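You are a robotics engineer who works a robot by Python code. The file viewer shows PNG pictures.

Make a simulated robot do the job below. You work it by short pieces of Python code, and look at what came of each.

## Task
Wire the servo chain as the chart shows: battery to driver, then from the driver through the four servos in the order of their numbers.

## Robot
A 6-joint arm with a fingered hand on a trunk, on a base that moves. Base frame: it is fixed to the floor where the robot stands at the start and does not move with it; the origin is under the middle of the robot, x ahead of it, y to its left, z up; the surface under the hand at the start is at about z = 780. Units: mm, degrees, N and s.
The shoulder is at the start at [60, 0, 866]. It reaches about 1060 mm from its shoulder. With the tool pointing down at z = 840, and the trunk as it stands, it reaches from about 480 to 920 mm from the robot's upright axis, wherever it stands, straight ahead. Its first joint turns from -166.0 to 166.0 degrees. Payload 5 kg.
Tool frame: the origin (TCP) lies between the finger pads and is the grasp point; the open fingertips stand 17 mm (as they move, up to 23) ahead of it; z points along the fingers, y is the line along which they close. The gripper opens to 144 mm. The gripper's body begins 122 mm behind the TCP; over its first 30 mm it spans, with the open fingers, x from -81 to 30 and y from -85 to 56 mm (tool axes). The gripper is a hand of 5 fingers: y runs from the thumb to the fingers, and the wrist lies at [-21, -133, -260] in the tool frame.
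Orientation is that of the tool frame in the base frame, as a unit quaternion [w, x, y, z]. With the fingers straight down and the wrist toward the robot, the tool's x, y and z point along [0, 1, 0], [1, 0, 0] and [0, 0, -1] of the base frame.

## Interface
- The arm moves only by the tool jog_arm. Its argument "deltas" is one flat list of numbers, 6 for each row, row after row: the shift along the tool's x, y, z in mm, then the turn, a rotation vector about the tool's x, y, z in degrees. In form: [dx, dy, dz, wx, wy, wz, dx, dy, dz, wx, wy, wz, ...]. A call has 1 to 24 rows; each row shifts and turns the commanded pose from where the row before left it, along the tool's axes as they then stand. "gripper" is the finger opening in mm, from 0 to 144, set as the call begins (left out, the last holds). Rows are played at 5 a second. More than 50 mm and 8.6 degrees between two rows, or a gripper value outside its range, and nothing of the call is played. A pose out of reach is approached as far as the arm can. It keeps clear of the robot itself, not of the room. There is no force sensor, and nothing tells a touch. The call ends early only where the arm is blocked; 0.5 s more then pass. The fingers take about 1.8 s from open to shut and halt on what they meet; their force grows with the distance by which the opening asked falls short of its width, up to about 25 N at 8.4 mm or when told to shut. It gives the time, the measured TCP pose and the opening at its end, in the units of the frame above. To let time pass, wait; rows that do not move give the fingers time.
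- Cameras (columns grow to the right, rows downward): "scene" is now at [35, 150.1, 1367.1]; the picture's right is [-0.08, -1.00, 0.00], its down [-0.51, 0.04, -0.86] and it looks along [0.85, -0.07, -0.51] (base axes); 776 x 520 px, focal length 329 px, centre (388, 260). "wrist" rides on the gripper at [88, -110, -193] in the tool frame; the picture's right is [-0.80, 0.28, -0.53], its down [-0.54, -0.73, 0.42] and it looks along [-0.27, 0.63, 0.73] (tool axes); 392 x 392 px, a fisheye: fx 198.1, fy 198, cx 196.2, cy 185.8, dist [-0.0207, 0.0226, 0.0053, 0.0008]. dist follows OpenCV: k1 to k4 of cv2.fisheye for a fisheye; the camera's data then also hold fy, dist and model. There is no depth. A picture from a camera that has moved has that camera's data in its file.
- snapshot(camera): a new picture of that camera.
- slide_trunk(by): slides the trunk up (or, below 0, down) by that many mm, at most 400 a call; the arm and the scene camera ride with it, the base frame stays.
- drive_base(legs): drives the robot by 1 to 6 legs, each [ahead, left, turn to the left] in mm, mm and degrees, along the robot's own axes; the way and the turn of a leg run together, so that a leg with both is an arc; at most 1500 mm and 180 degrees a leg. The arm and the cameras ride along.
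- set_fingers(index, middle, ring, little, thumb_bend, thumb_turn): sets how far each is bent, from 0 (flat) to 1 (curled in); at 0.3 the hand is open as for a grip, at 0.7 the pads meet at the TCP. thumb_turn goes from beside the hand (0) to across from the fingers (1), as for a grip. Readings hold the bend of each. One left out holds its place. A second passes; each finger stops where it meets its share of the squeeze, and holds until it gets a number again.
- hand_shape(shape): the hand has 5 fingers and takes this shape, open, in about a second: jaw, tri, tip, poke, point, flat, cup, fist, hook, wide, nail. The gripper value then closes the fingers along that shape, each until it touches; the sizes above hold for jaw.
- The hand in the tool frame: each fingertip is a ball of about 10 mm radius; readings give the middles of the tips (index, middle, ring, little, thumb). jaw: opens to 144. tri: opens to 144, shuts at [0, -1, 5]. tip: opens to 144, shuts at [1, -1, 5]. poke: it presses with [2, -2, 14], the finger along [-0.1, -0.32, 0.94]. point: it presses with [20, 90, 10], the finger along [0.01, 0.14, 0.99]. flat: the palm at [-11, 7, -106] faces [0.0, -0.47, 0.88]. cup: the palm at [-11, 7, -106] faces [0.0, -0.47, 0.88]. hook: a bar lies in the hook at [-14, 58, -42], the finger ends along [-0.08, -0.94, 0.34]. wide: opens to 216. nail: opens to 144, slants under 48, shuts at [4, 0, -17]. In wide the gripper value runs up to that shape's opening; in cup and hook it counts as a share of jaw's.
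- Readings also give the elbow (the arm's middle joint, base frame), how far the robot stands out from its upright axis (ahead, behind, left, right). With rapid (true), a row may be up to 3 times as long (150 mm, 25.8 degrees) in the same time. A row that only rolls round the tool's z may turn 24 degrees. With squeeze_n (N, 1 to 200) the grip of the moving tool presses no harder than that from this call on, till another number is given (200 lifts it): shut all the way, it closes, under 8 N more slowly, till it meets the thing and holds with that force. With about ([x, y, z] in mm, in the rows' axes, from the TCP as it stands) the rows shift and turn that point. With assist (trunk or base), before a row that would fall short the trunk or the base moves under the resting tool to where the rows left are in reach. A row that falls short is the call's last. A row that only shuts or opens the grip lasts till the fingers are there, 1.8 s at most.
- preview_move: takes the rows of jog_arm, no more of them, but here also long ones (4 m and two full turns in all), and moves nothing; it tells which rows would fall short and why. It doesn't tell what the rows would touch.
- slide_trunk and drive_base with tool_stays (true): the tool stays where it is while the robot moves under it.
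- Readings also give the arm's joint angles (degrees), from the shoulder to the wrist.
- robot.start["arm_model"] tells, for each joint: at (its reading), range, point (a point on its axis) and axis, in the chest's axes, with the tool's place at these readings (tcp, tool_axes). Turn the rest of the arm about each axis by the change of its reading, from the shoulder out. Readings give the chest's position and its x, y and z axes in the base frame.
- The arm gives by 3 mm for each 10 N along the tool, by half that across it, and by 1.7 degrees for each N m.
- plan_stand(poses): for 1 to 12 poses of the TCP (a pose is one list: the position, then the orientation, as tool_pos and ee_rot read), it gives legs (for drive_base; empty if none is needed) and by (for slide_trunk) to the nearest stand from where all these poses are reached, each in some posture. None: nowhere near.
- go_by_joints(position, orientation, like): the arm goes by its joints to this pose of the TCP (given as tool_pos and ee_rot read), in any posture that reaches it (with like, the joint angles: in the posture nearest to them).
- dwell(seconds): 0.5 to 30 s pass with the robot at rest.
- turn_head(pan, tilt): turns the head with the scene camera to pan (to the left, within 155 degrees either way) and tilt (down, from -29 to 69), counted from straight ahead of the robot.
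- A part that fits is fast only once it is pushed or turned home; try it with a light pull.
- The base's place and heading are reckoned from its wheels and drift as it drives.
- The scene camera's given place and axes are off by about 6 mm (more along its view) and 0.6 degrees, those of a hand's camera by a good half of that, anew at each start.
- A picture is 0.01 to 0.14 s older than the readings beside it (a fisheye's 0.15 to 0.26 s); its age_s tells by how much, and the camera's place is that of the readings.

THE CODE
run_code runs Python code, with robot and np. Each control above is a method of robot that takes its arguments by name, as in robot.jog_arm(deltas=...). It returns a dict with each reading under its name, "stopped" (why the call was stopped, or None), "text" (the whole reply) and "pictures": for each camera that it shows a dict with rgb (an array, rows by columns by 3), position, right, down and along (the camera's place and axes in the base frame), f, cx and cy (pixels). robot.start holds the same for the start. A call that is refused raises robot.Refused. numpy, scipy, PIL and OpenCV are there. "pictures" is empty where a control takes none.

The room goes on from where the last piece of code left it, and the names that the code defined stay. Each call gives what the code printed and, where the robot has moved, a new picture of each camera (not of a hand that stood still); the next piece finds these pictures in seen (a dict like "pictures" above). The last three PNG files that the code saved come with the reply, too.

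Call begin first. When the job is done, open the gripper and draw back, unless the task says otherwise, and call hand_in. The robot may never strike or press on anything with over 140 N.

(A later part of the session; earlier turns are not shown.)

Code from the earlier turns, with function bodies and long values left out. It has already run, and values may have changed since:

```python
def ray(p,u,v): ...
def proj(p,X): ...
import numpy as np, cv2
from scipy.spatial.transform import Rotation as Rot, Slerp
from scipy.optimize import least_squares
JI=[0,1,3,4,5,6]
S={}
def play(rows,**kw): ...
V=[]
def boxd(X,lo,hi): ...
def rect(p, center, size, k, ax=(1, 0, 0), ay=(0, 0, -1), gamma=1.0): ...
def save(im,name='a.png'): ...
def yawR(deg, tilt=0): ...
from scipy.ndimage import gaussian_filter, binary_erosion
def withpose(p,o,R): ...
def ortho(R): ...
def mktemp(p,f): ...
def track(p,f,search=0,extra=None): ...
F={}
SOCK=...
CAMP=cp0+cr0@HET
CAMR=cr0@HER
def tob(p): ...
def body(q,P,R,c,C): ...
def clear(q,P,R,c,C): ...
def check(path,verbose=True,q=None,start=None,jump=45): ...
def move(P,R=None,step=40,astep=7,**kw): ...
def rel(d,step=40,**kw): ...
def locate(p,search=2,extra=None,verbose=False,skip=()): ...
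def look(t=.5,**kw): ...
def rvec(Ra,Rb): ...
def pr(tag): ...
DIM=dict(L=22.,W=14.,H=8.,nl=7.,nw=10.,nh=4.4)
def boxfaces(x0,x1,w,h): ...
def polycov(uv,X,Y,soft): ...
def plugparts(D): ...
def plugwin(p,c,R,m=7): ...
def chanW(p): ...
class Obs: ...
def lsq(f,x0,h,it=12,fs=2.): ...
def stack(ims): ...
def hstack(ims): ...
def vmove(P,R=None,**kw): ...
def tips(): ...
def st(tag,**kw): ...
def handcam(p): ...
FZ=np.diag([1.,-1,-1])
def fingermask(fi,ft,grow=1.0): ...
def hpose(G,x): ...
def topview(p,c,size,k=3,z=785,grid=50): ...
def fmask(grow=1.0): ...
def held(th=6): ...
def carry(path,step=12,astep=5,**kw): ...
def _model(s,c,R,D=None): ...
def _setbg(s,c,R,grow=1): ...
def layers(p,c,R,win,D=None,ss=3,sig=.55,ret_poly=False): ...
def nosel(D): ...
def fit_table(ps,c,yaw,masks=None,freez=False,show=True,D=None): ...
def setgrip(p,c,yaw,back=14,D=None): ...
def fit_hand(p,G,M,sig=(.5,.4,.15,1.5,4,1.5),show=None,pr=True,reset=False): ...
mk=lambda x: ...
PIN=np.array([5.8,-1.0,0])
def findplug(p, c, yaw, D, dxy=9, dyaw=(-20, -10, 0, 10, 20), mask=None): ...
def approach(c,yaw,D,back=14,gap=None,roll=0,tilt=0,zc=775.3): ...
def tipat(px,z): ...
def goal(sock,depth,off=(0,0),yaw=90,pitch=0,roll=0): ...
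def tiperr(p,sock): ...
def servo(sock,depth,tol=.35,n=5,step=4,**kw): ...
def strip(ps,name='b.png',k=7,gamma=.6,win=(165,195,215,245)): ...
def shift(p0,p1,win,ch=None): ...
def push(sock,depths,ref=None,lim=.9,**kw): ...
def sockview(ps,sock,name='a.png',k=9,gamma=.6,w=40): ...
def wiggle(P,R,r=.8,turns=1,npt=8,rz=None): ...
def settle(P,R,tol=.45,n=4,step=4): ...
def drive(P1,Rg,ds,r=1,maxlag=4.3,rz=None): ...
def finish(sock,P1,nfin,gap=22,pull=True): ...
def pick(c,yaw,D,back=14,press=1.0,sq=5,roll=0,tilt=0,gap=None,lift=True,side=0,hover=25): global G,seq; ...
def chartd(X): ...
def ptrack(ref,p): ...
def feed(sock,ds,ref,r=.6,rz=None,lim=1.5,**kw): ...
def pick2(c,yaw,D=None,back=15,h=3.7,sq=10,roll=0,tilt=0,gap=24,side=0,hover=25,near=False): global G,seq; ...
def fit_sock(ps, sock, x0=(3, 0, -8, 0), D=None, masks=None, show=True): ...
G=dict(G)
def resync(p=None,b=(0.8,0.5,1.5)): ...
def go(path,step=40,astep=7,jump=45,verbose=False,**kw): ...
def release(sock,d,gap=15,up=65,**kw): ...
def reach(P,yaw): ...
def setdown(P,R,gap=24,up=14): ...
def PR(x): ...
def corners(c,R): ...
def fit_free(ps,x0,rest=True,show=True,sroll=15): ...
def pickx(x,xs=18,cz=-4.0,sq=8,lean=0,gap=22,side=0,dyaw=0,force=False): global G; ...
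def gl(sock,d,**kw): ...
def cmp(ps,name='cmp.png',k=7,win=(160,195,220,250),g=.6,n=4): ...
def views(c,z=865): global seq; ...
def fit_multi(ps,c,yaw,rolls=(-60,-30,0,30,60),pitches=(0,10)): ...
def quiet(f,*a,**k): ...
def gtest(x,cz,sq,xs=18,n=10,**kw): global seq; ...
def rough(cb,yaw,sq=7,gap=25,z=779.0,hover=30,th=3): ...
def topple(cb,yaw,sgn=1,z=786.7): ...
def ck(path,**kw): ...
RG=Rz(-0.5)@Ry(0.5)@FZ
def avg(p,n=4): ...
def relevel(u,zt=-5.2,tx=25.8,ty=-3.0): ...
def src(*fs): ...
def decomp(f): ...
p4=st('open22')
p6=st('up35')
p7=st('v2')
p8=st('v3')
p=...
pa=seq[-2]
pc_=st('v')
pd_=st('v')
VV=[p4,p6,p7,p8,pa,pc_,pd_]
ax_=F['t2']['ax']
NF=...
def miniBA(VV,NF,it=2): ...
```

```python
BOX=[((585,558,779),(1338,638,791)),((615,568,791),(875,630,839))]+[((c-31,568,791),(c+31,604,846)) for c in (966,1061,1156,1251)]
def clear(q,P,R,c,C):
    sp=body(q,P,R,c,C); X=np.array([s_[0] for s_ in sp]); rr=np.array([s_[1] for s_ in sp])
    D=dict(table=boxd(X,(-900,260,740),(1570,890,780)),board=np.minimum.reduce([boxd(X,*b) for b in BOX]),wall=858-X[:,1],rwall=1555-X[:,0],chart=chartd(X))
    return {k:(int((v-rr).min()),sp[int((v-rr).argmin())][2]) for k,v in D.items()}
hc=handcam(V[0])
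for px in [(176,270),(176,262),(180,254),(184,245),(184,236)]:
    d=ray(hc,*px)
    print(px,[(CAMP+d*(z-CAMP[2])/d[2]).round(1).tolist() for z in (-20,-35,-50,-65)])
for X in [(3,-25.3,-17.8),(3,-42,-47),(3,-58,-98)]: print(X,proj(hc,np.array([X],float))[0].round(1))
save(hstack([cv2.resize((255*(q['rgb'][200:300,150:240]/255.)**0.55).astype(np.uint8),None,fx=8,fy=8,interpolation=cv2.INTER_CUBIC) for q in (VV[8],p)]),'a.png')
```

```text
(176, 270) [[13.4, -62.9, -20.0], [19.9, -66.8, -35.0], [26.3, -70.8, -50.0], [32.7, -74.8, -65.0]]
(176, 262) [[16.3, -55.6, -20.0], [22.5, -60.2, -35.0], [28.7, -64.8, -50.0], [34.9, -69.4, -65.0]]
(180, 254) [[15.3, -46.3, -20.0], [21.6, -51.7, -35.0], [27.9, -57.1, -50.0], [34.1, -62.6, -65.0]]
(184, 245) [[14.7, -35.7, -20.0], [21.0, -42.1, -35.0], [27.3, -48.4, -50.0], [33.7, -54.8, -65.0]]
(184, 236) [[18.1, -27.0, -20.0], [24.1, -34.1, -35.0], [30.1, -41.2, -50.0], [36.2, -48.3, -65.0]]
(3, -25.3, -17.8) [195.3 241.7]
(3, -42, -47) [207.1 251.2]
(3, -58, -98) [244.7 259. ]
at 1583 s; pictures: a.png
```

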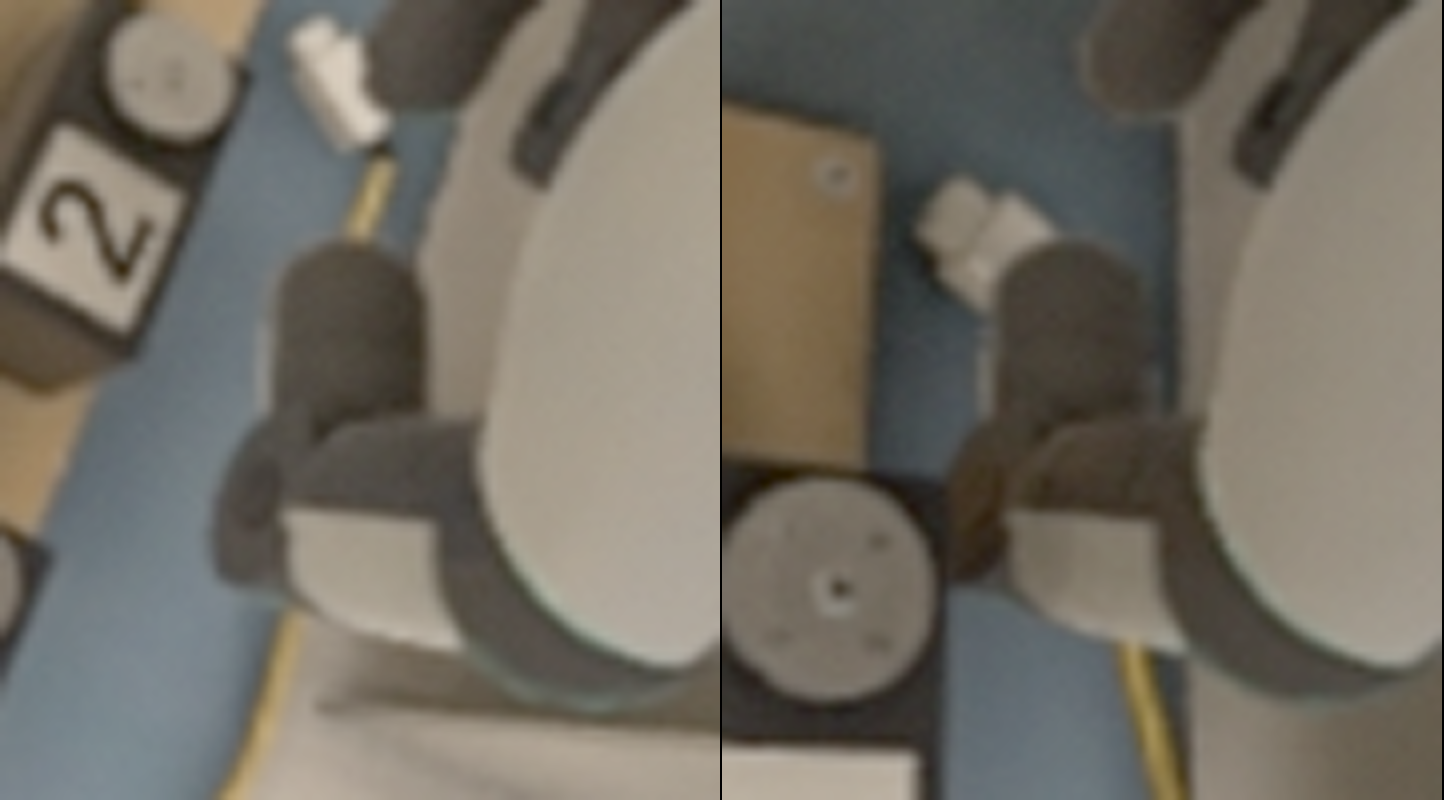

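```python
seq=[]; SH=[]
S['th']=5
go([(np.array((1322,527,850))-S['bias'],yawR(62))],step=20)
ok=pick(np.array((1327.9,539.3,783.1)),61,DIM,back=13,press=0.7,sq=6,gap=23)
print(ok)
save(stack(SH[-3:]),'a.png') if SH else None
cmp(seq,'b.png',k=6,n=3)
```

```text
pre [1320.98  522.9   789.75] [0.3  0.13 0.07] ([3.3, 21.8, -15.8], [3.1, -23.0, -16.5], 23.0)
fit [1329.18  538.34  783.1    59.52] rms 3.9
down [1319.78  522.27  775.49] [0.23 0.06 0.37] ([4.2, 21.9, -16.2], [2.8, -22.4, -18.3], 23.4)
fit [1329.01  538.11  783.1    59.89] rms 5.0
shut [1320.21  522.78  774.44] [0.22 0.11 0.29] ([3.6, 13.7, -16.1], [2.9, -16.5, -18.5], 9.6)
fit [1328.62  538.61  783.1    58.51] rms 4.5
grip [17.93 -0.73 -8.62] yaw in hand 1.3
  hand [ 0.19  0.14  0.12 -1.22  1.74 -0.77] tip [24.98 -0.34 -8.13] px [181.51 214.99] [186.63 218.24] rms 4.2 con 73
up [1320.26  521.88  776.73] [0.21 0.13 0.19] ([3.6, 13.7, -16.1], [2.9, -16.5, -18.5], 9.2)
  hand [ 0.16  0.53  0.18 -2.03  1.84 -0.2 ] tip [24.96 -0.88 -8.14] px [181.37 215.38] [186.53 218.58] rms 5.4 con 76
up [1320.3   522.34  790.76] [0.23 0.13 0.33] ([3.6, 13.7, -16.1], [2.9, -16.5, -18.5], 9.2)
  hand [ 0.24  0.64  0.03  0.17 -1.99  0.84] tip [25.32 -1.51 -9.32] px [181.42 215.35] [186.44 218.59] rms 4.5 con 69
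True
at 1594 s; pictures: scene, wrist, a.png, b.png
```

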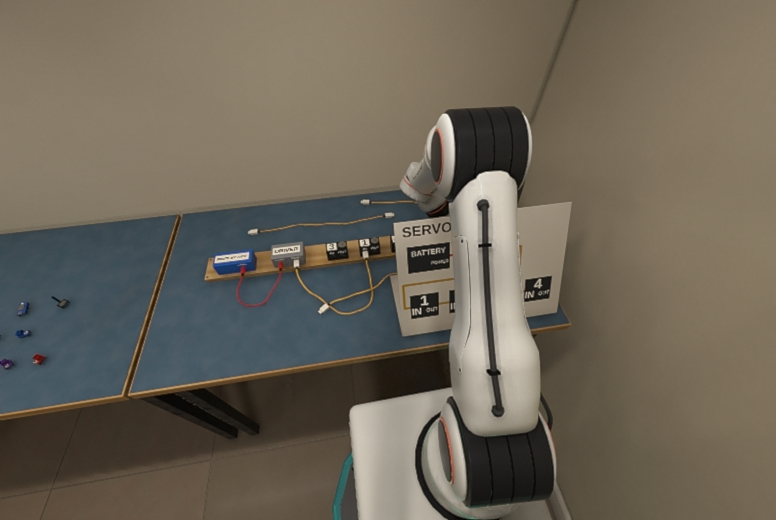

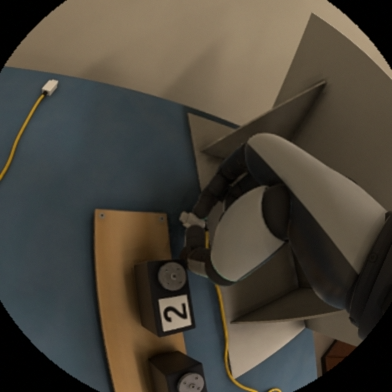

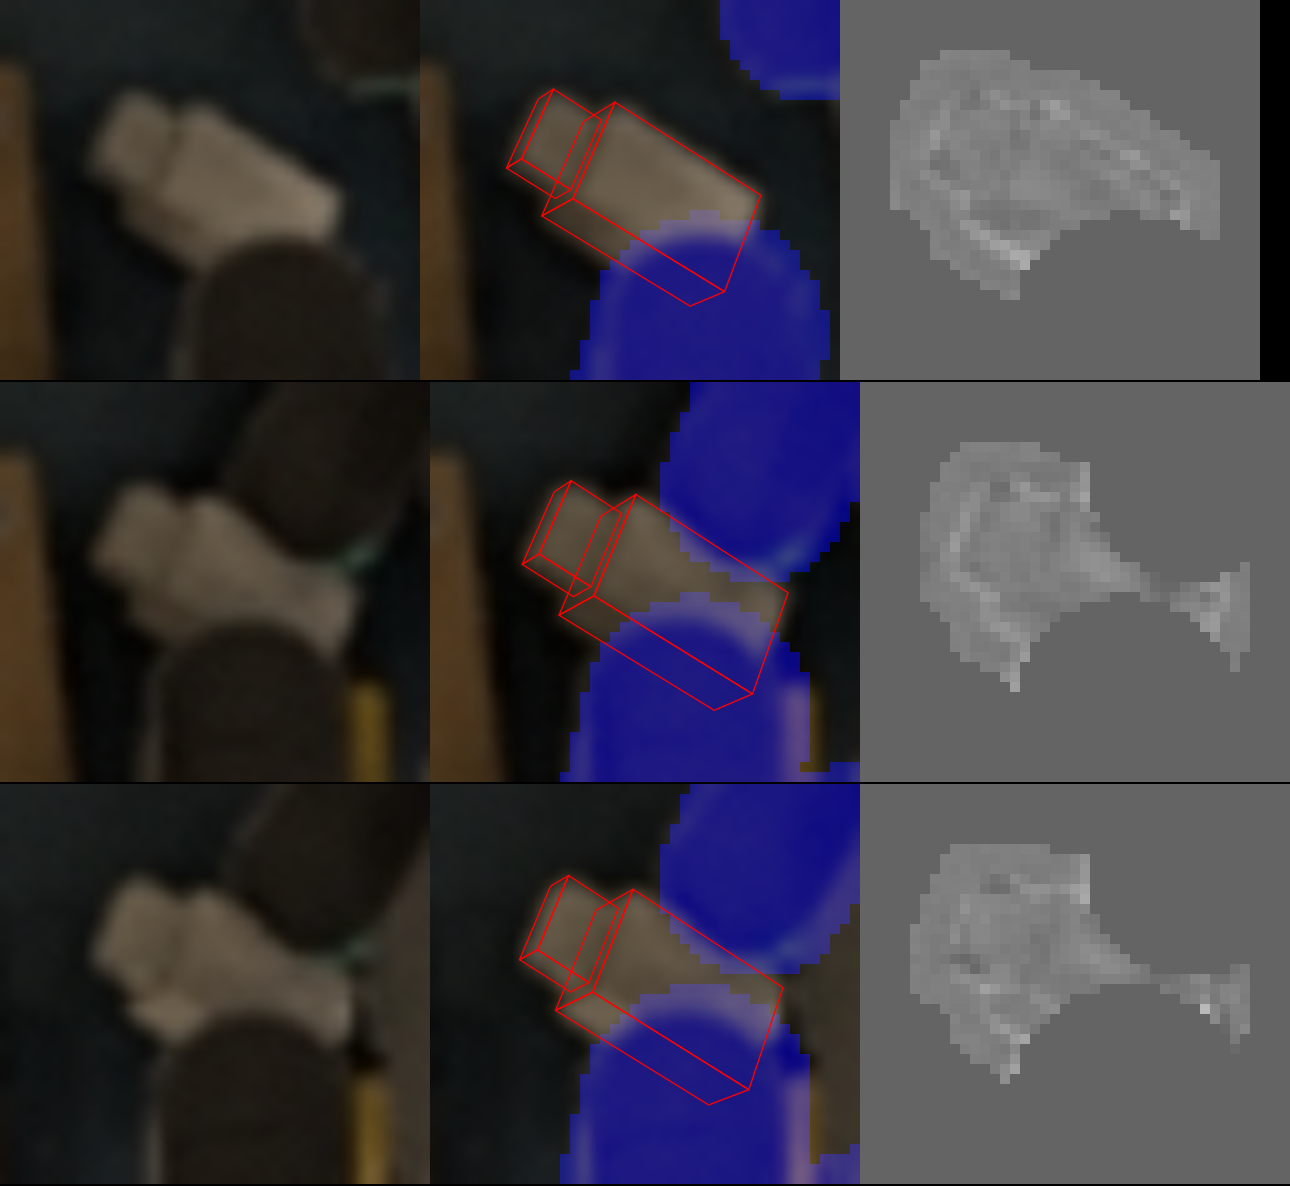

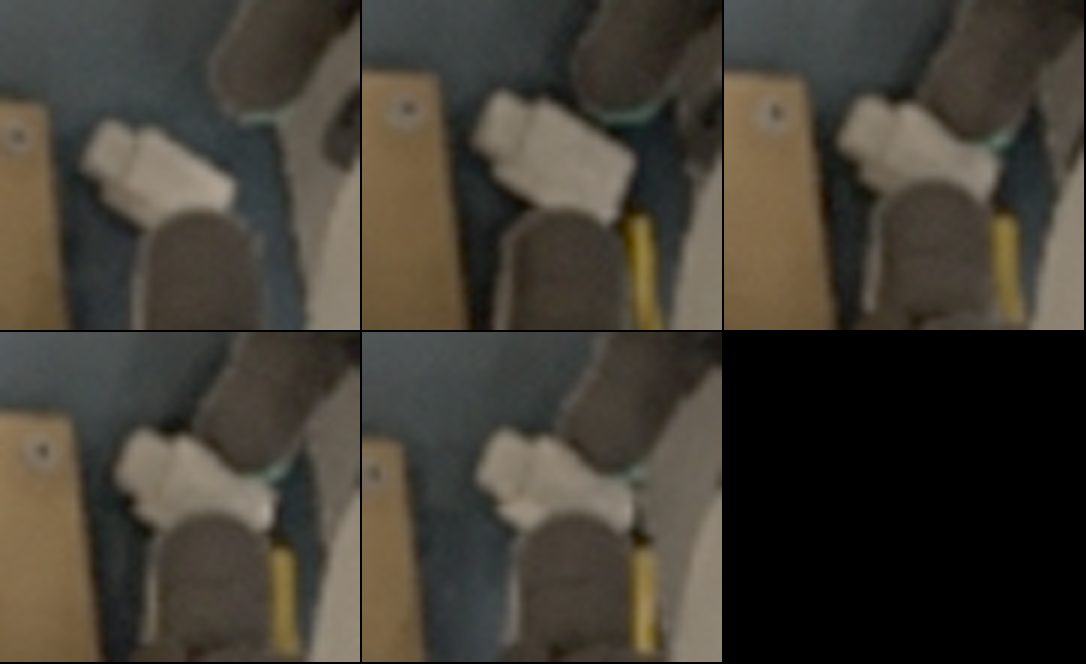

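```python
seq=[]
Rg=yawR(90)
print(carry([((1312,526,812),yawR(68)),((1280,538,842),yawR(84)),((1251,545.5,840),Rg)],step=12))
p=st('over'); S['bias']=p['Pv']-S['cmd'][0]
fit_hand(p,G,G['M'])
WN=(176,208,190,222)  # nose window
WT=(194,218,203,228)
ref=None; T0=[]
for z in (834.0,833.0,832.4,831.9,831.4,830.9,830.4):
    vmove((1251,545.5,z),Rg,step=2); p=look(); seq.append(p)
    if ref is None: ref=p; S['bias']=S['bias']+0.7*(p['Pv']-np.array((1251,545.5,z)))
    fit_hand(p,G,G['M'],pr=False)
    sn=shift(ref,p,(183,212,192,221)); stl=shift(ref,p,WT)
    print(z,p['Pv'].round(2),p['nf'],'px',G['px'].round(2),'nose',sn.round(2),'tail',stl.round(2),S['r']['finger_gap'])
    if np.hypot(*sn)>0.35 or p['Pv'][2]-z>0.9: break
rel((0,0,4),step=4); p=st('off'); fit_hand(p,G,G['M']); print(shift(ref,p,(183,212,192,221)).round(2))
cmp(seq,'b.png',k=6,n=4)
```

```text
True
over [1251.19  545.58  838.7 ] [0.16 0.31 0.11] ([4.8, 13.0, -16.5], [2.9, -16.5, -18.5], 8.5)
  hand [ 0.29  0.53  0.01  3.64 -0.89  1.78] tip [25.29 -1.95 -8.95] px [181.14 215.79] [186.26 218.92] rms 5.7 con 38
834.0 [1250.24  545.31  834.77] 2 px [181.39 215.95] nose [-0. -0.] tail [-0. -0.] 8.5
833.0 [1250.96  546.    832.99] 2 px [181.37 216.03] nose [0.12 0.18] tail [ 0.05 -0.03] 8.5
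832.4 [1251.47  545.74  832.02] 2 px [181.55 216.09] nose [0.02 0.11] tail [-0.04 -0.04] 8.5
831.9 [1251.98  545.58  831.38] 2 px [181.9  215.99] nose [0.18 0.06] tail [-0.03 -0.04] 8.5
831.4 [1251.46  545.44  830.94] 2 px [181.79 215.52] nose [ 0.37 -0.17] tail [-0.03  0.03] 8.5
off [1251.68  545.96  834.98] [0.18 0.35 0.06] ([4.8, 13.0, -16.5], [2.9, -16.5, -18.5], 8.5)
  hand [ 0.26  0.6   0.    4.38 -6.15  4.48] tip [ 25.48  -2.96 -10.82] px [181.5  215.93] [186.43 219.01] rms 5.8 con 37
[ 0.06 -0.05]
at 1604 s; pictures: scene, wrist, b.png
```

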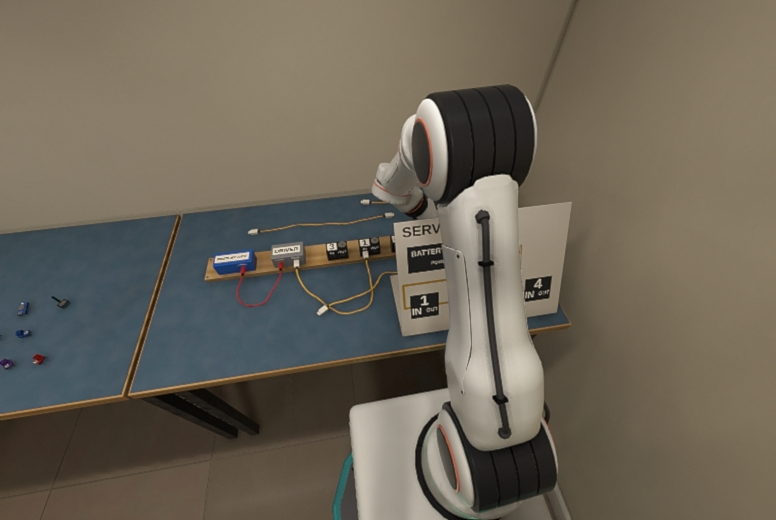

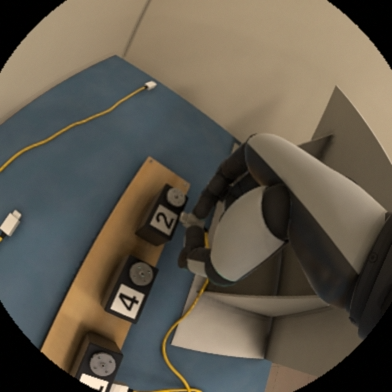

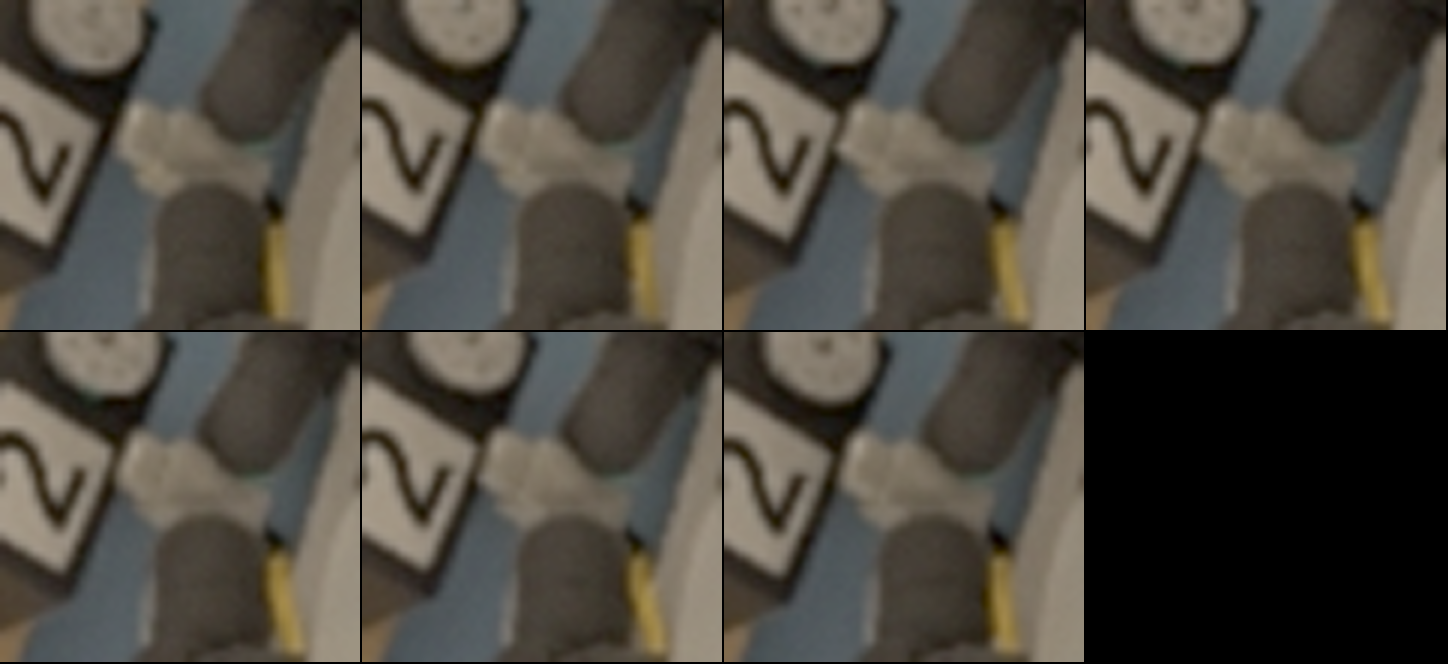

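```python
G['T']=tipat((181.3,215.9),-8.3); print(G['T'])
Gfit=dict(G); G['R']=FZ
seq=[]
P,R=goal('2I',-3.5); print(P,ck([(P+(0,0,27)-S['bias'],R),(P-S['bias'],R)]))
vmove(P+(4,0,27),R,step=6); vmove(P+(0,0,6),R,step=6)
p=servo('2I',-3,tol=.35,n=5,step=2); ref=p
print(shift(T0[0] if T0 else ref,p,(183,212,192,221)))
ok=feed('2I',[-1.5,-0.5,0.5,1.3,2.1],ref,r=0,lim=0.8,lag=1.2)
for q in seq: print(shift(ref,q,(184,212,193,222)).round(2),end=' ')
cmp(seq,'b.png',k=6,n=3)
sockview(seq[-2:],'2I')
```

```text
[24.85544485 -1.5941911  -8.3       ]
[1237.5941911   539.64455515  807.85      ] (True, ['[1239.  539.  834.] q [ -5.  32. 108. -65.  64. 111.] err 0.0 jump 2', '  [1239.  539.  807.] q [ -5.  35. 107. -65.  62. 114.] err 0.0 jump 3', "  {'table': (55, 'knuckles'), 'board': (18, 'knuckles'), 'wall': (204, 'cam'), 'rwall': (238, 'knuckles'), 'chart': (11, 'palm')} True"])
depth -3 tip [-0.04 -3.89  0.  ] rot [0.06 0.39 0.05] tries 3 nf 2 ([4.8, 13.0, -16.5], [2.9, -16.5, -18.5], 8.5)
[3.37142813e-14 2.22515715e-14]
 d -1.5 tip [ 0.2  -2.16  0.47] tail px [0.1  0.12] index [-0.07 -0.02] gap 8.5
 d -0.5 tip [ 0.51 -0.23 -0.36] tail px [0.22 0.25] index [-0.16  0.11] gap 8.5
 d 0.5 tip [ 0.17  0.44 -0.03] tail px [0.45 0.24] index [-0.13  0.18] gap 8.5
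 d 1.3 tip [0.15 0.47 0.06] tail px [0.49 0.24] index [-0.09  0.17] gap 8.5
 d 2.1 tip [ 0.12  1.46 -0.64] tail px [0.47 0.28] index [-0.11  0.44] gap 8.5
[0. 0.] [-0.14 -0.42] [-0.16  1.05] [-0.02  1.53] [0.14 1.64] [-5.41 -0.94]
at 1616 s; pictures: scene, wrist, b.png, a.png
```

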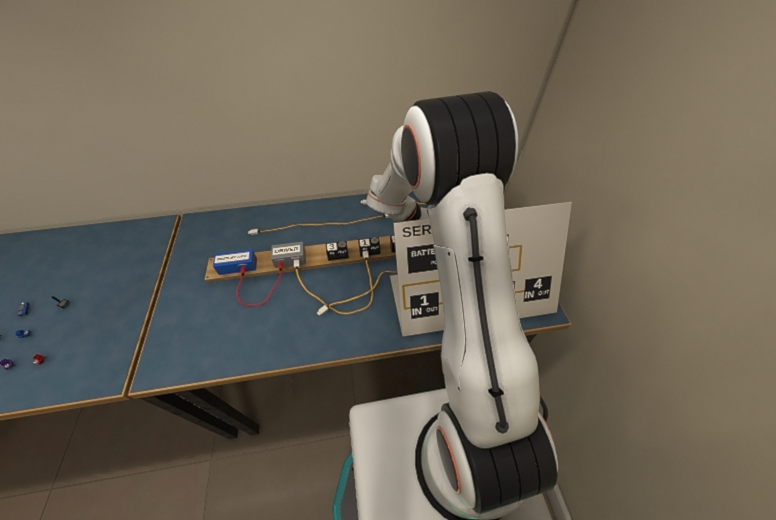

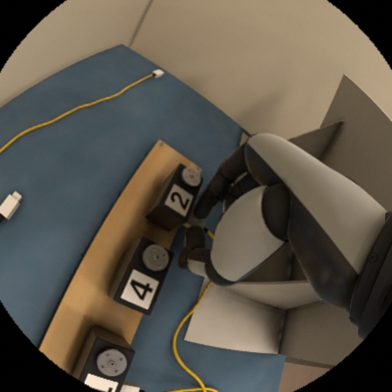

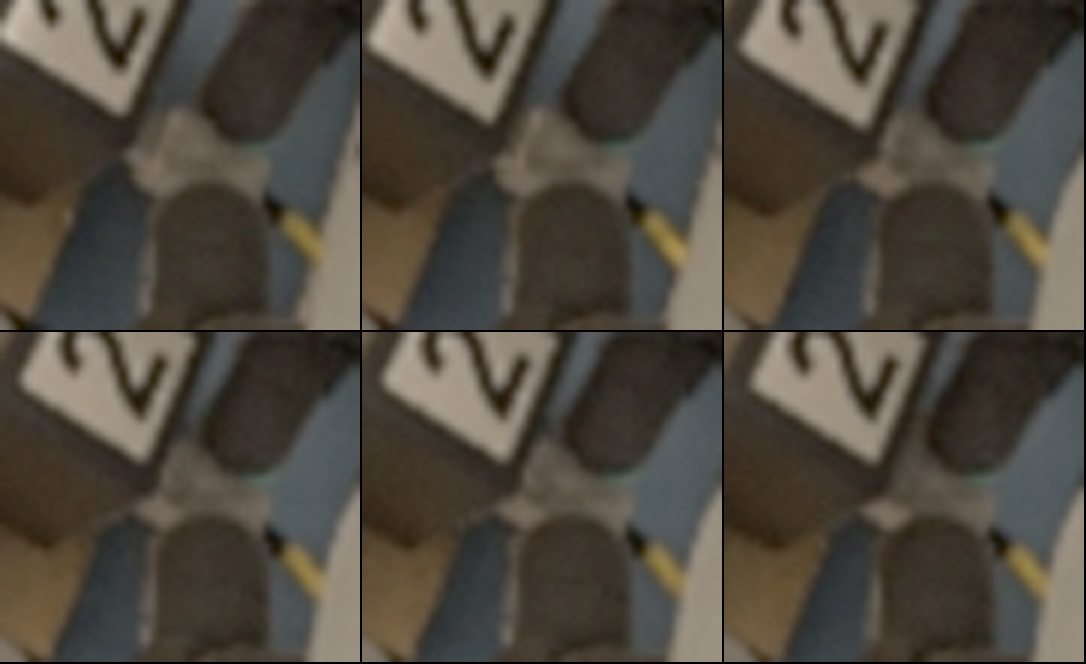

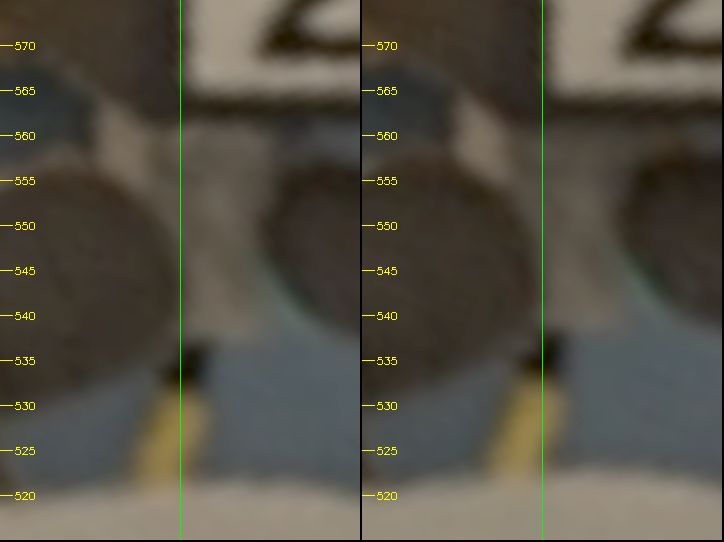

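```python
src(sockview)
def rearn(q,sock,z=819.9,u0=2.0,u1=7.0):
    s=SOCK[sock]; k=8
    im=rect(q,(s[0]+(u0+u1)/2,541,z),(u1-u0,24),k,(1,0,0),(0,-1,0)).astype(float)
    w=(im[...,0]-im[...,2]).mean(1)/(im.sum(2).mean(1)/3+10)
    ns=541+12-(np.arange(len(w))+.5)/k
    hi=np.median(w[:16]); lo=np.median(w[-16:]); m=(hi+lo)/2
    i=np.nonzero(w>m)[0].max()
    return round(ns[i]-(w[i]-m)/(w[i]-w[min(i+1,len(w)-1)]+1e-9)/k,2)
for q in seq: print(tiperr(q,'2I').round(2),rearn(q,'2I',u0=4,u1=8), round(rearn(q,'2I',u0=4,u1=8)-tiperr(q,'2I')[1],2))
sockview(seq,'2I',k=7)
```

```text
def sockview (ps, sock, name='a.png', k=9, gamma=0.6, w=40) :
    ims=[]; s_=SOCK[sock]; L28:<ps>; q=next(ps) else L510; im=rect(q,(s_[0],545,s_[2]),(w,60),k,ay=(0, -1, 0),gamma=gamma); L108:<range(520,575,5)>; n=next(range(520,575,5)) else L348; cv2.line(im,(0,int(((575-n)*k))),(12,int(((575-n)*k))),(255, 255, 0),1); cv2.putText(im,str(n),(14,(int(((575-n)*k))+4)),0,0.35,(255, 255, 0),1); goto L108; L348:; cv2.line(im,(int(((w*k)/2)),0),(int(((w*k)/2)),(60*k)),(0, 255, 0),1); ims.append(im); goto L28; L510:; L588:<range(0,len(ims),5)>; i=next(range(0,len(ims),5)) else L630; goto L588; L630:<hstack(ims[i:(i+5)])>; hstack(ims[i:(i+5)]); i=stack; ?(save(i),name); return None; SWAP; SWAP; i=?; RERAISE
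[-0.04 -3.89  0.  ] 535.69 539.58
[ 0.2  -2.16  0.47] 537.28 539.44
[ 0.51 -0.23 -0.36] 539.5 539.73
[ 0.17  0.44 -0.03] 539.81 539.37
[0.15 0.47 0.06] 539.7 539.23
[ 0.12  1.46 -0.64] 541.46 540.0
at 1616 s; pictures: a.png
```

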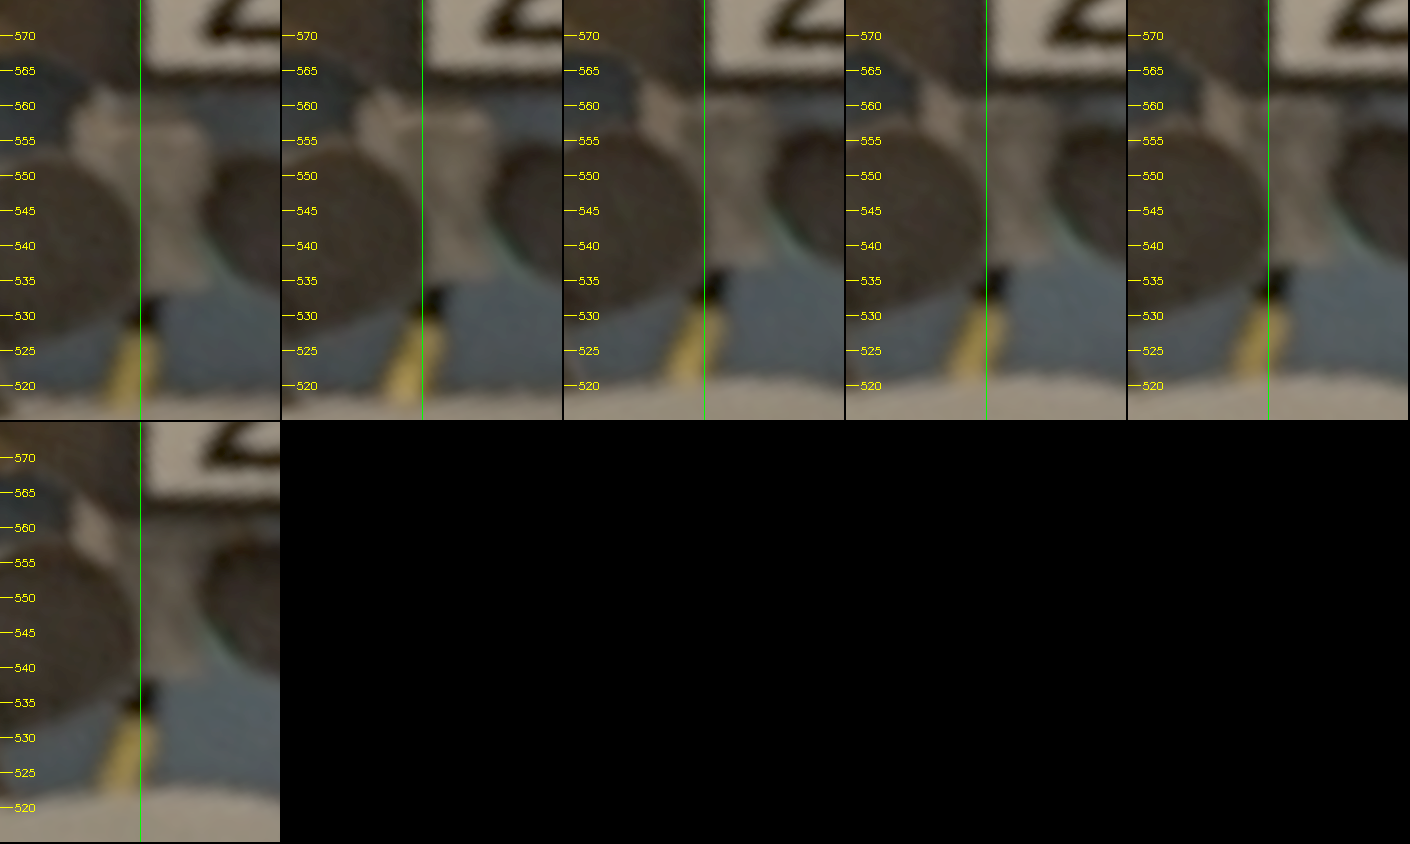

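```python
def step_in(sock,d,r=0,rz=None,**kw):
    P,R=goal(sock,d,**kw); vmove(P,R,step=1)
    if r: wiggle(P,R,r,rz=rz)
    q=look(); seq.append(q); e=tiperr(q,sock); rn=rearn(q,sock,u0=4,u1=8)
    want=P+R@G['T']-SOCK[sock]
    S['bias']=S['bias']+0.4*(e-want)*np.array([1,0,1])
    print(' d',d,'tip',e.round(2),'rear depth %.2f'%(rn-539.5),'tail',shift(ref,q,WT).round(2),tips())
    return q,e,rn-539.5
for d in (2.8,3.5):
    q,e,rd=step_in('2I',d)
    if e[1]-rd>0.8: break
sockview(seq[-3:],'2I',k=9)
```

```text
d 2.8 tip [ 0.08  1.46 -0.66] rear depth 1.72 tail [0.71 0.46] ([4.8, 13.0, -16.5], [2.9, -16.5, -18.5], 8.5)
 d 3.5 tip [ 0.13  2.06 -0.22] rear depth 1.13 tail [0.27 0.21] ([4.8, 13.0, -16.5], [2.9, -16.5, -18.5], 8.5)
at 1618 s; pictures: scene, wrist, a.png
```

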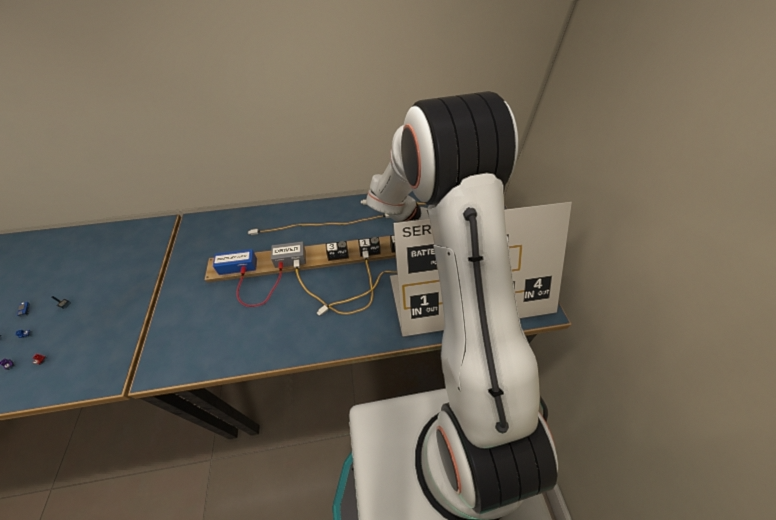

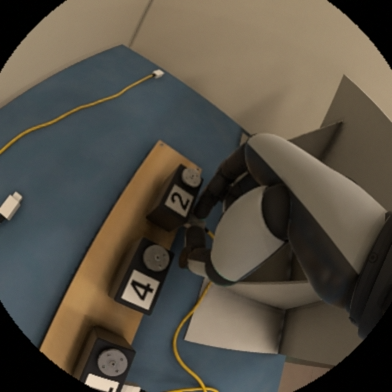

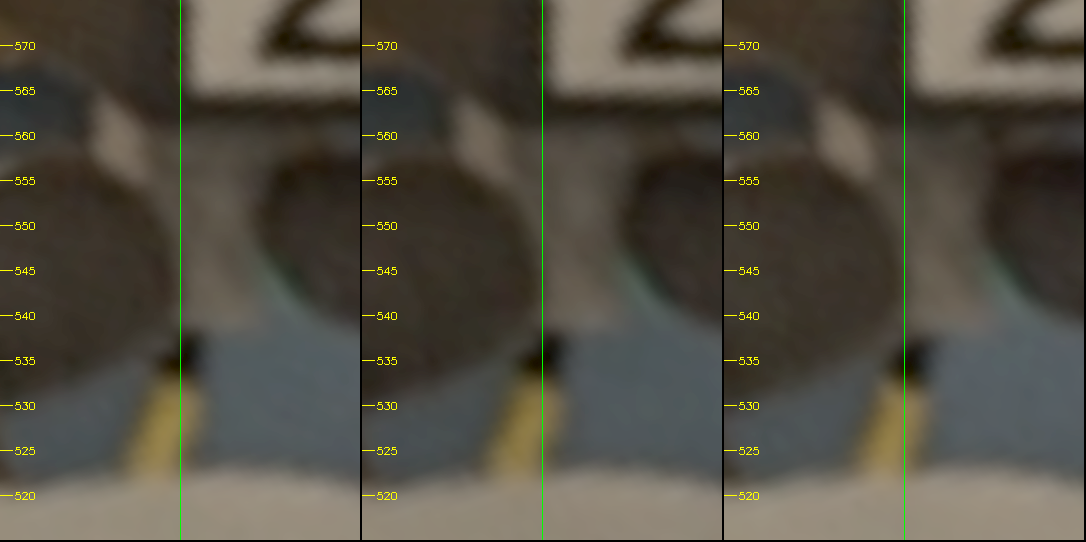

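```python
n0=len(seq)
for sq in (9,13):
    play([[0]*6],gripper=0,squeeze_n=sq); q=look(); seq.append(q)
    print(sq,tiperr(q,'2I').round(2),rearn(q,'2I',u0=4,u1=8)-539.5,shift(ref,q,WT).round(2),tips())
for d in (4.0,4.8):
    q,e,rd=step_in('2I',d,r=0.6,rz=0.5)
    if e[1]-rd>1.5: break
sockview(seq[n0-1:],'2I',k=8)
cmp(seq[n0-1:],'b.png',k=6,n=3)
```

```text
9 [-0.1   2.14 -0.05] 1.330000000000041 [0.3  0.08] ([4.2, 13.0, -15.5], [2.9, -16.5, -18.5], 7.8)
13 [-0.14  2.11 -0.22] 1.7300000000000182 [ 0.14 -0.29] ([4.7, 13.4, -15.9], [3.2, -16.3, -18.5], 8.2)
 d 4.0 tip [-0.09  2.18 -0.02] rear depth 1.25 tail [ 0.54 -0.23] ([4.7, 13.4, -15.9], [3.2, -16.3, -18.5], 7.6)
 d 4.8 tip [-0.27  2.58  0.52] rear depth 1.10 tail [ 0.51 -0.13] ([4.7, 13.4, -15.9], [2.9, -16.7, -17.4], 7.3)
at 1626 s; pictures: scene, wrist, a.png, b.png
```

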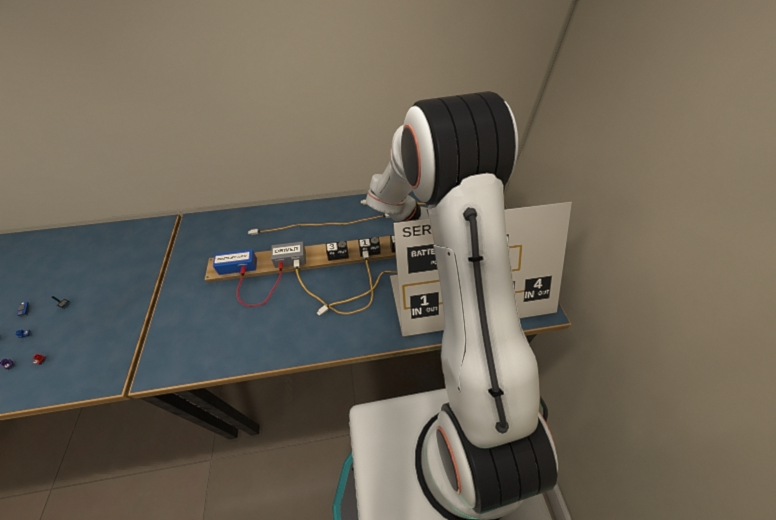

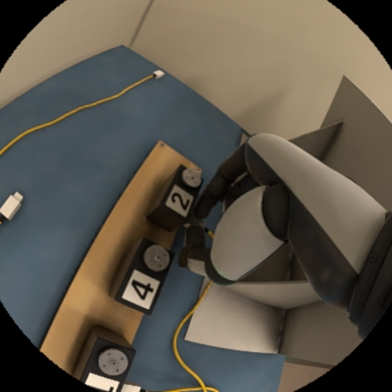

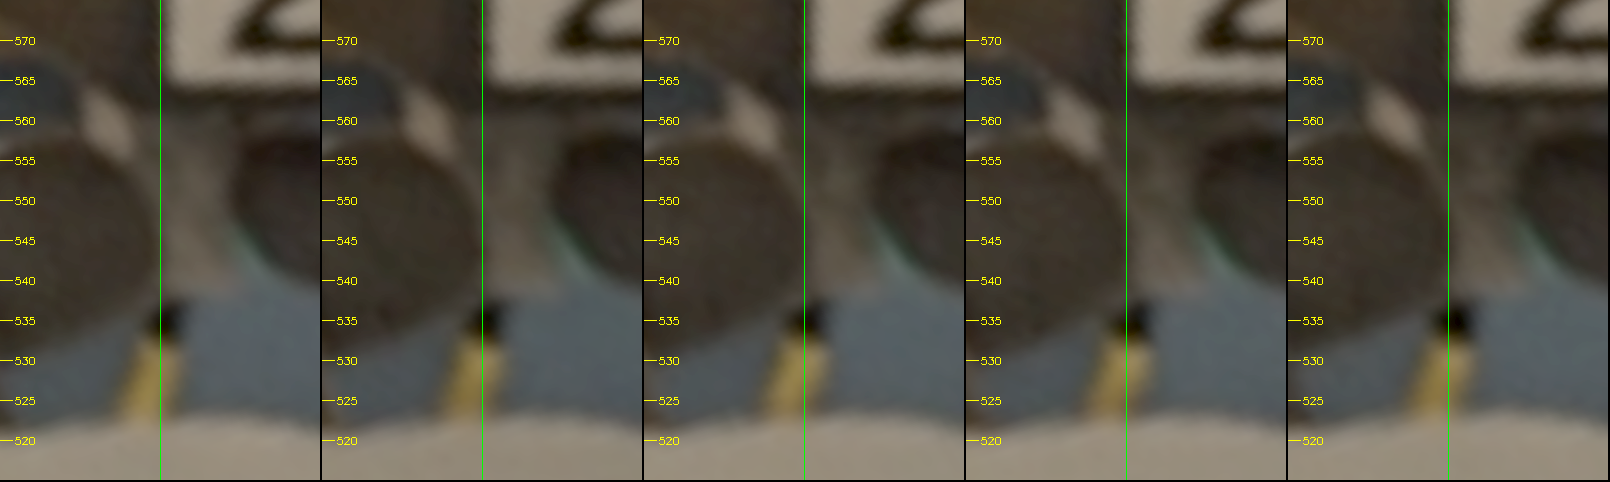

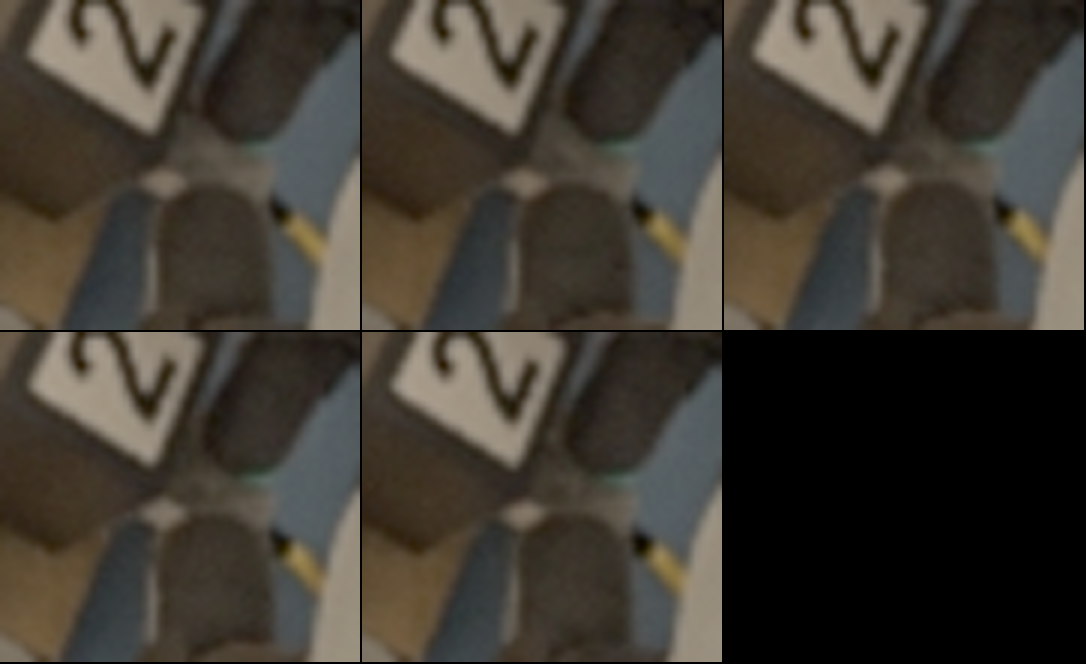

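```python
n0=len(seq)
def rock(sock,d,angs):
    for (y_,p_,r_) in angs:
        P,R=goal(sock,d,yaw=90+y_,pitch=p_,roll=r_); vmove(P,R,step=2,astep=1.5)
        q=look(); seq.append(q); e=tiperr(q,sock); rd=rearn(q,sock,u0=4,u1=8)-539.5
        print((y_,p_,r_),'tip',e.round(2),'rear depth %.2f'%rd,'tail',shift(ref,q,WT).round(2),tips())
        if rd>2.6: return (y_,p_,r_)
    return None
a=rock('2I',4.6,[(0,0,3),(0,0,-3),(0,0,0)])
print(a)
sockview(seq[n0-1:],'2I',k=8)
```

```text
(0, 0, 3) tip [-0.25  2.79  0.97] rear depth 1.58 tail [-0.29 -0.53] ([4.7, 13.4, -15.9], [3.3, -16.7, -17.6], 7.0)
(0, 0, -3) tip [-0.89  3.16  0.2 ] rear depth 3.38 tail [ 0.05 -0.46] ([4.7, 13.4, -15.9], [3.9, -16.3, -16.9], 7.0)
(0, 0, -3)
at 1629 s; pictures: scene, wrist, a.png
```

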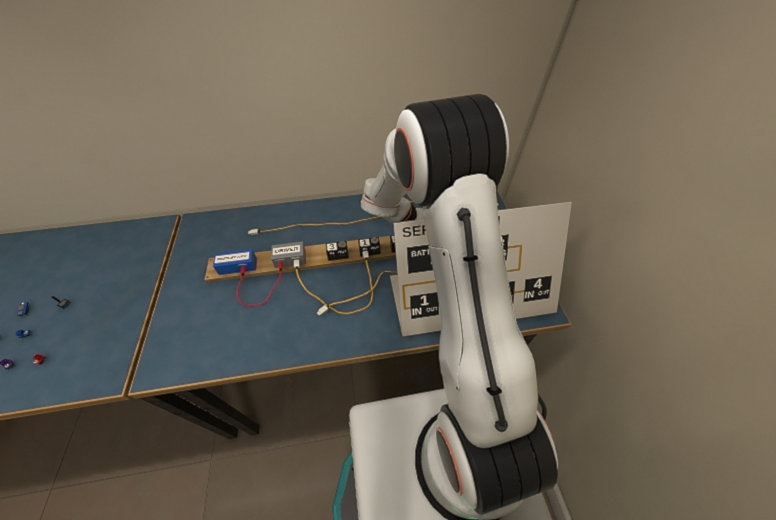

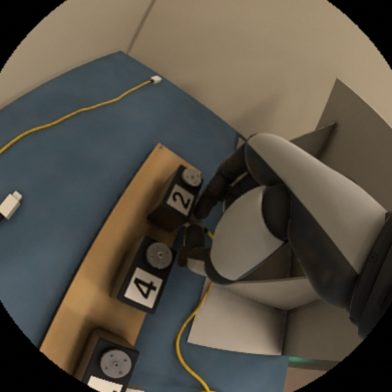

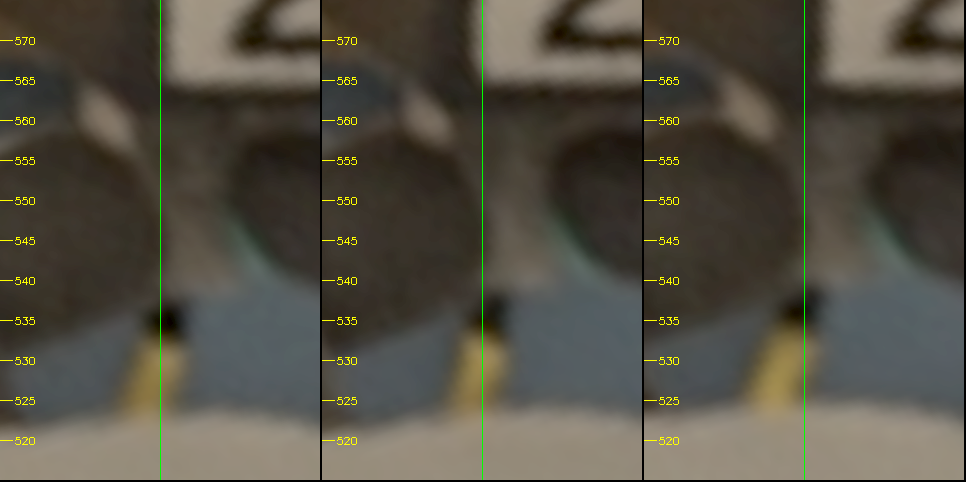

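```python
n0=len(seq)
def pushrock(sock,steps,slip=1.8):
    for d,y_,p_,r_ in steps:
        P,R=goal(sock,d,yaw=90+y_,pitch=p_,roll=r_); vmove(P,R,step=1,astep=1.5)
        q=look(); seq.append(q); e=tiperr(q,sock); rd=rearn(q,sock,u0=4,u1=8)-539.5
        want=P+R@G['T']-SOCK[sock]
        S['bias']=S['bias']+0.3*(e-want)*np.array([1,0,1])
        print((d,y_,p_,r_),'tip',e.round(2),'rear depth %.2f'%rd,'tail',shift(ref,q,WT).round(2),tips())
        if e[1]-rd>slip or d-e[1]>3.6 or not held(3): print('stop'); return False
    return True
pushrock('2I',[(5.6,0,0,0),(6.4,0,0,-3),(7.2,0,0,0),(8.0,0,0,-3),(8.8,0,0,0)])
sockview(seq[n0-1:],'2I',k=8)
```

```text
(5.6, 0, 0, 0) tip [-0.37  3.26  0.49] rear depth 2.98 tail [-0.52 -0.78] ([4.7, 13.4, -15.9], [3.9, -16.3, -16.9], 7.0)
(6.4, 0, 0, -3) tip [0.1  4.33 0.09] rear depth 2.63 tail [-0.46 -0.77] ([4.7, 13.4, -15.9], [3.1, -16.0, -16.6], 7.0)
(7.2, 0, 0, 0) tip [-0.26  4.73  0.16] rear depth 2.81 tail [ 0.01 -0.46] ([4.7, 13.4, -15.9], [3.1, -16.0, -16.6], 7.0)
stop
at 1633 s; pictures: scene, wrist, a.png
```

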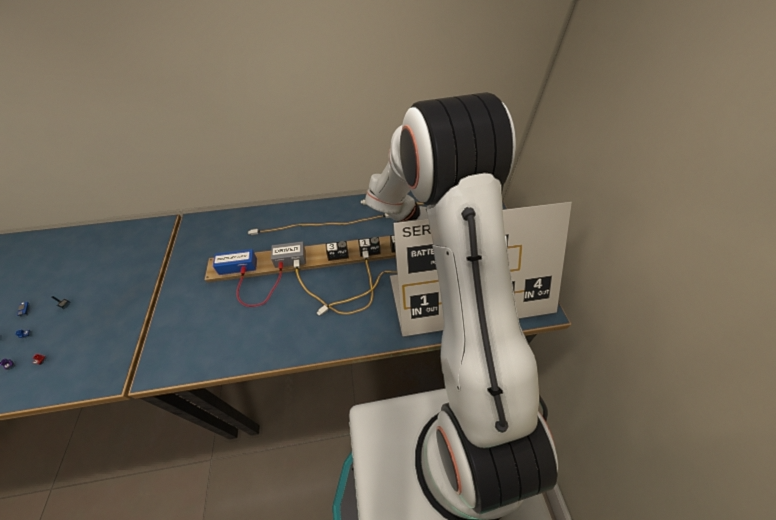

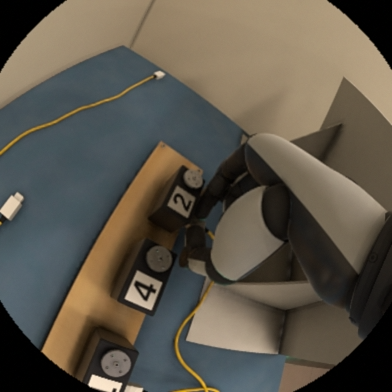

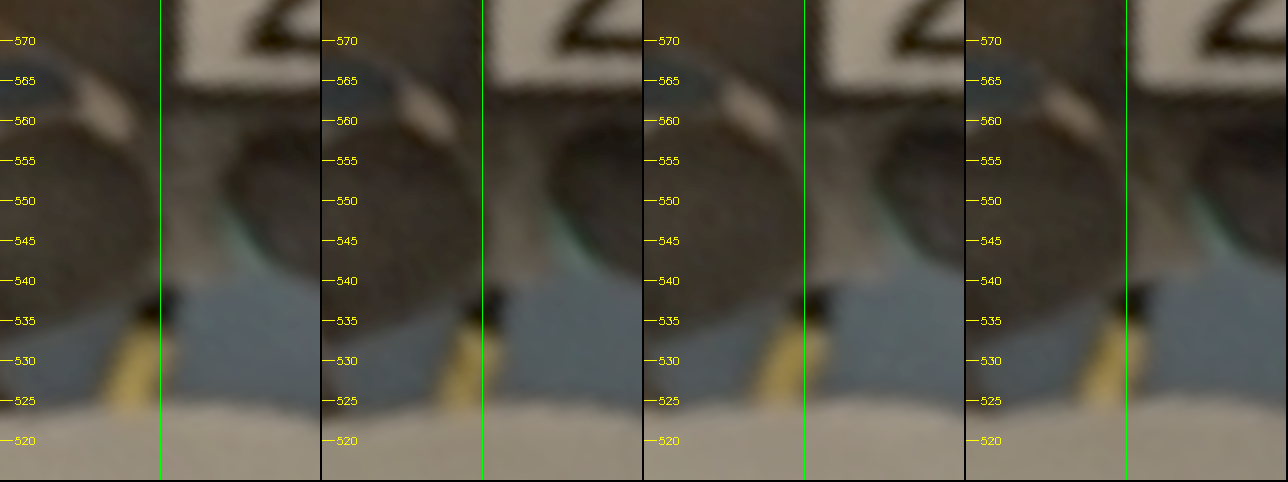

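```python
def relief(q,sock):
    s=SOCK[sock]; k=8
    im=rect(q,(s[0],535,s[2]),(12,30),k,(1,0,0),(0,-1,0)).astype(float)
    y=(im[...,0]+im[...,1])/2-im[...,2]; y=gaussian_filter(y,2)
    pr_=y.max(1); ns=550-(np.arange(len(pr_))+.5)/k
    hi=np.percentile(pr_[(ns<532)],80); m=hi*0.55
    j=np.argmax(np.where(ns<533,pr_,-99)); 
    while j>0 and pr_[j]>m: j-=1
    return ns[j]
for q in seq: print('%.2f/%.2f'%(tiperr(q,'2I')[1],relief(q,'2I')-tiperr(q,'2I')[1]),end='  ')
print()
n0=len(seq)
for sq in (17,21):
    play([[0]*6],gripper=0,squeeze_n=sq); q=look(); seq.append(q)
    print(sq,tiperr(q,'2I').round(2),relief(q,'2I'),shift(ref,q,WT).round(2),tips())
sockview(seq[n0-1:],'2I',k=8)
```

```text
-3.89/530.58  -2.16/530.47  -0.23/530.42  0.44/530.25  0.47/530.47  1.46/530.60  1.46/530.85  2.06/529.75  2.14/530.05  2.11/530.33  2.18/530.13  2.58/529.61  2.79/530.02  3.16/529.91  3.26/530.30  4.33/529.48  4.73/529.33  
17 [-0.42  4.93  0.12] 534.3125 [ 0.01 -0.87] ([3.6, 13.5, -16.6], [2.0, -15.5, -17.9], 7.8)
21 [-0.49  4.96  0.16] 534.1875 [ 0.18 -0.74] ([3.6, 13.5, -16.6], [2.0, -15.5, -17.9], 7.7)
at 1635 s; pictures: scene, wrist, a.png
```

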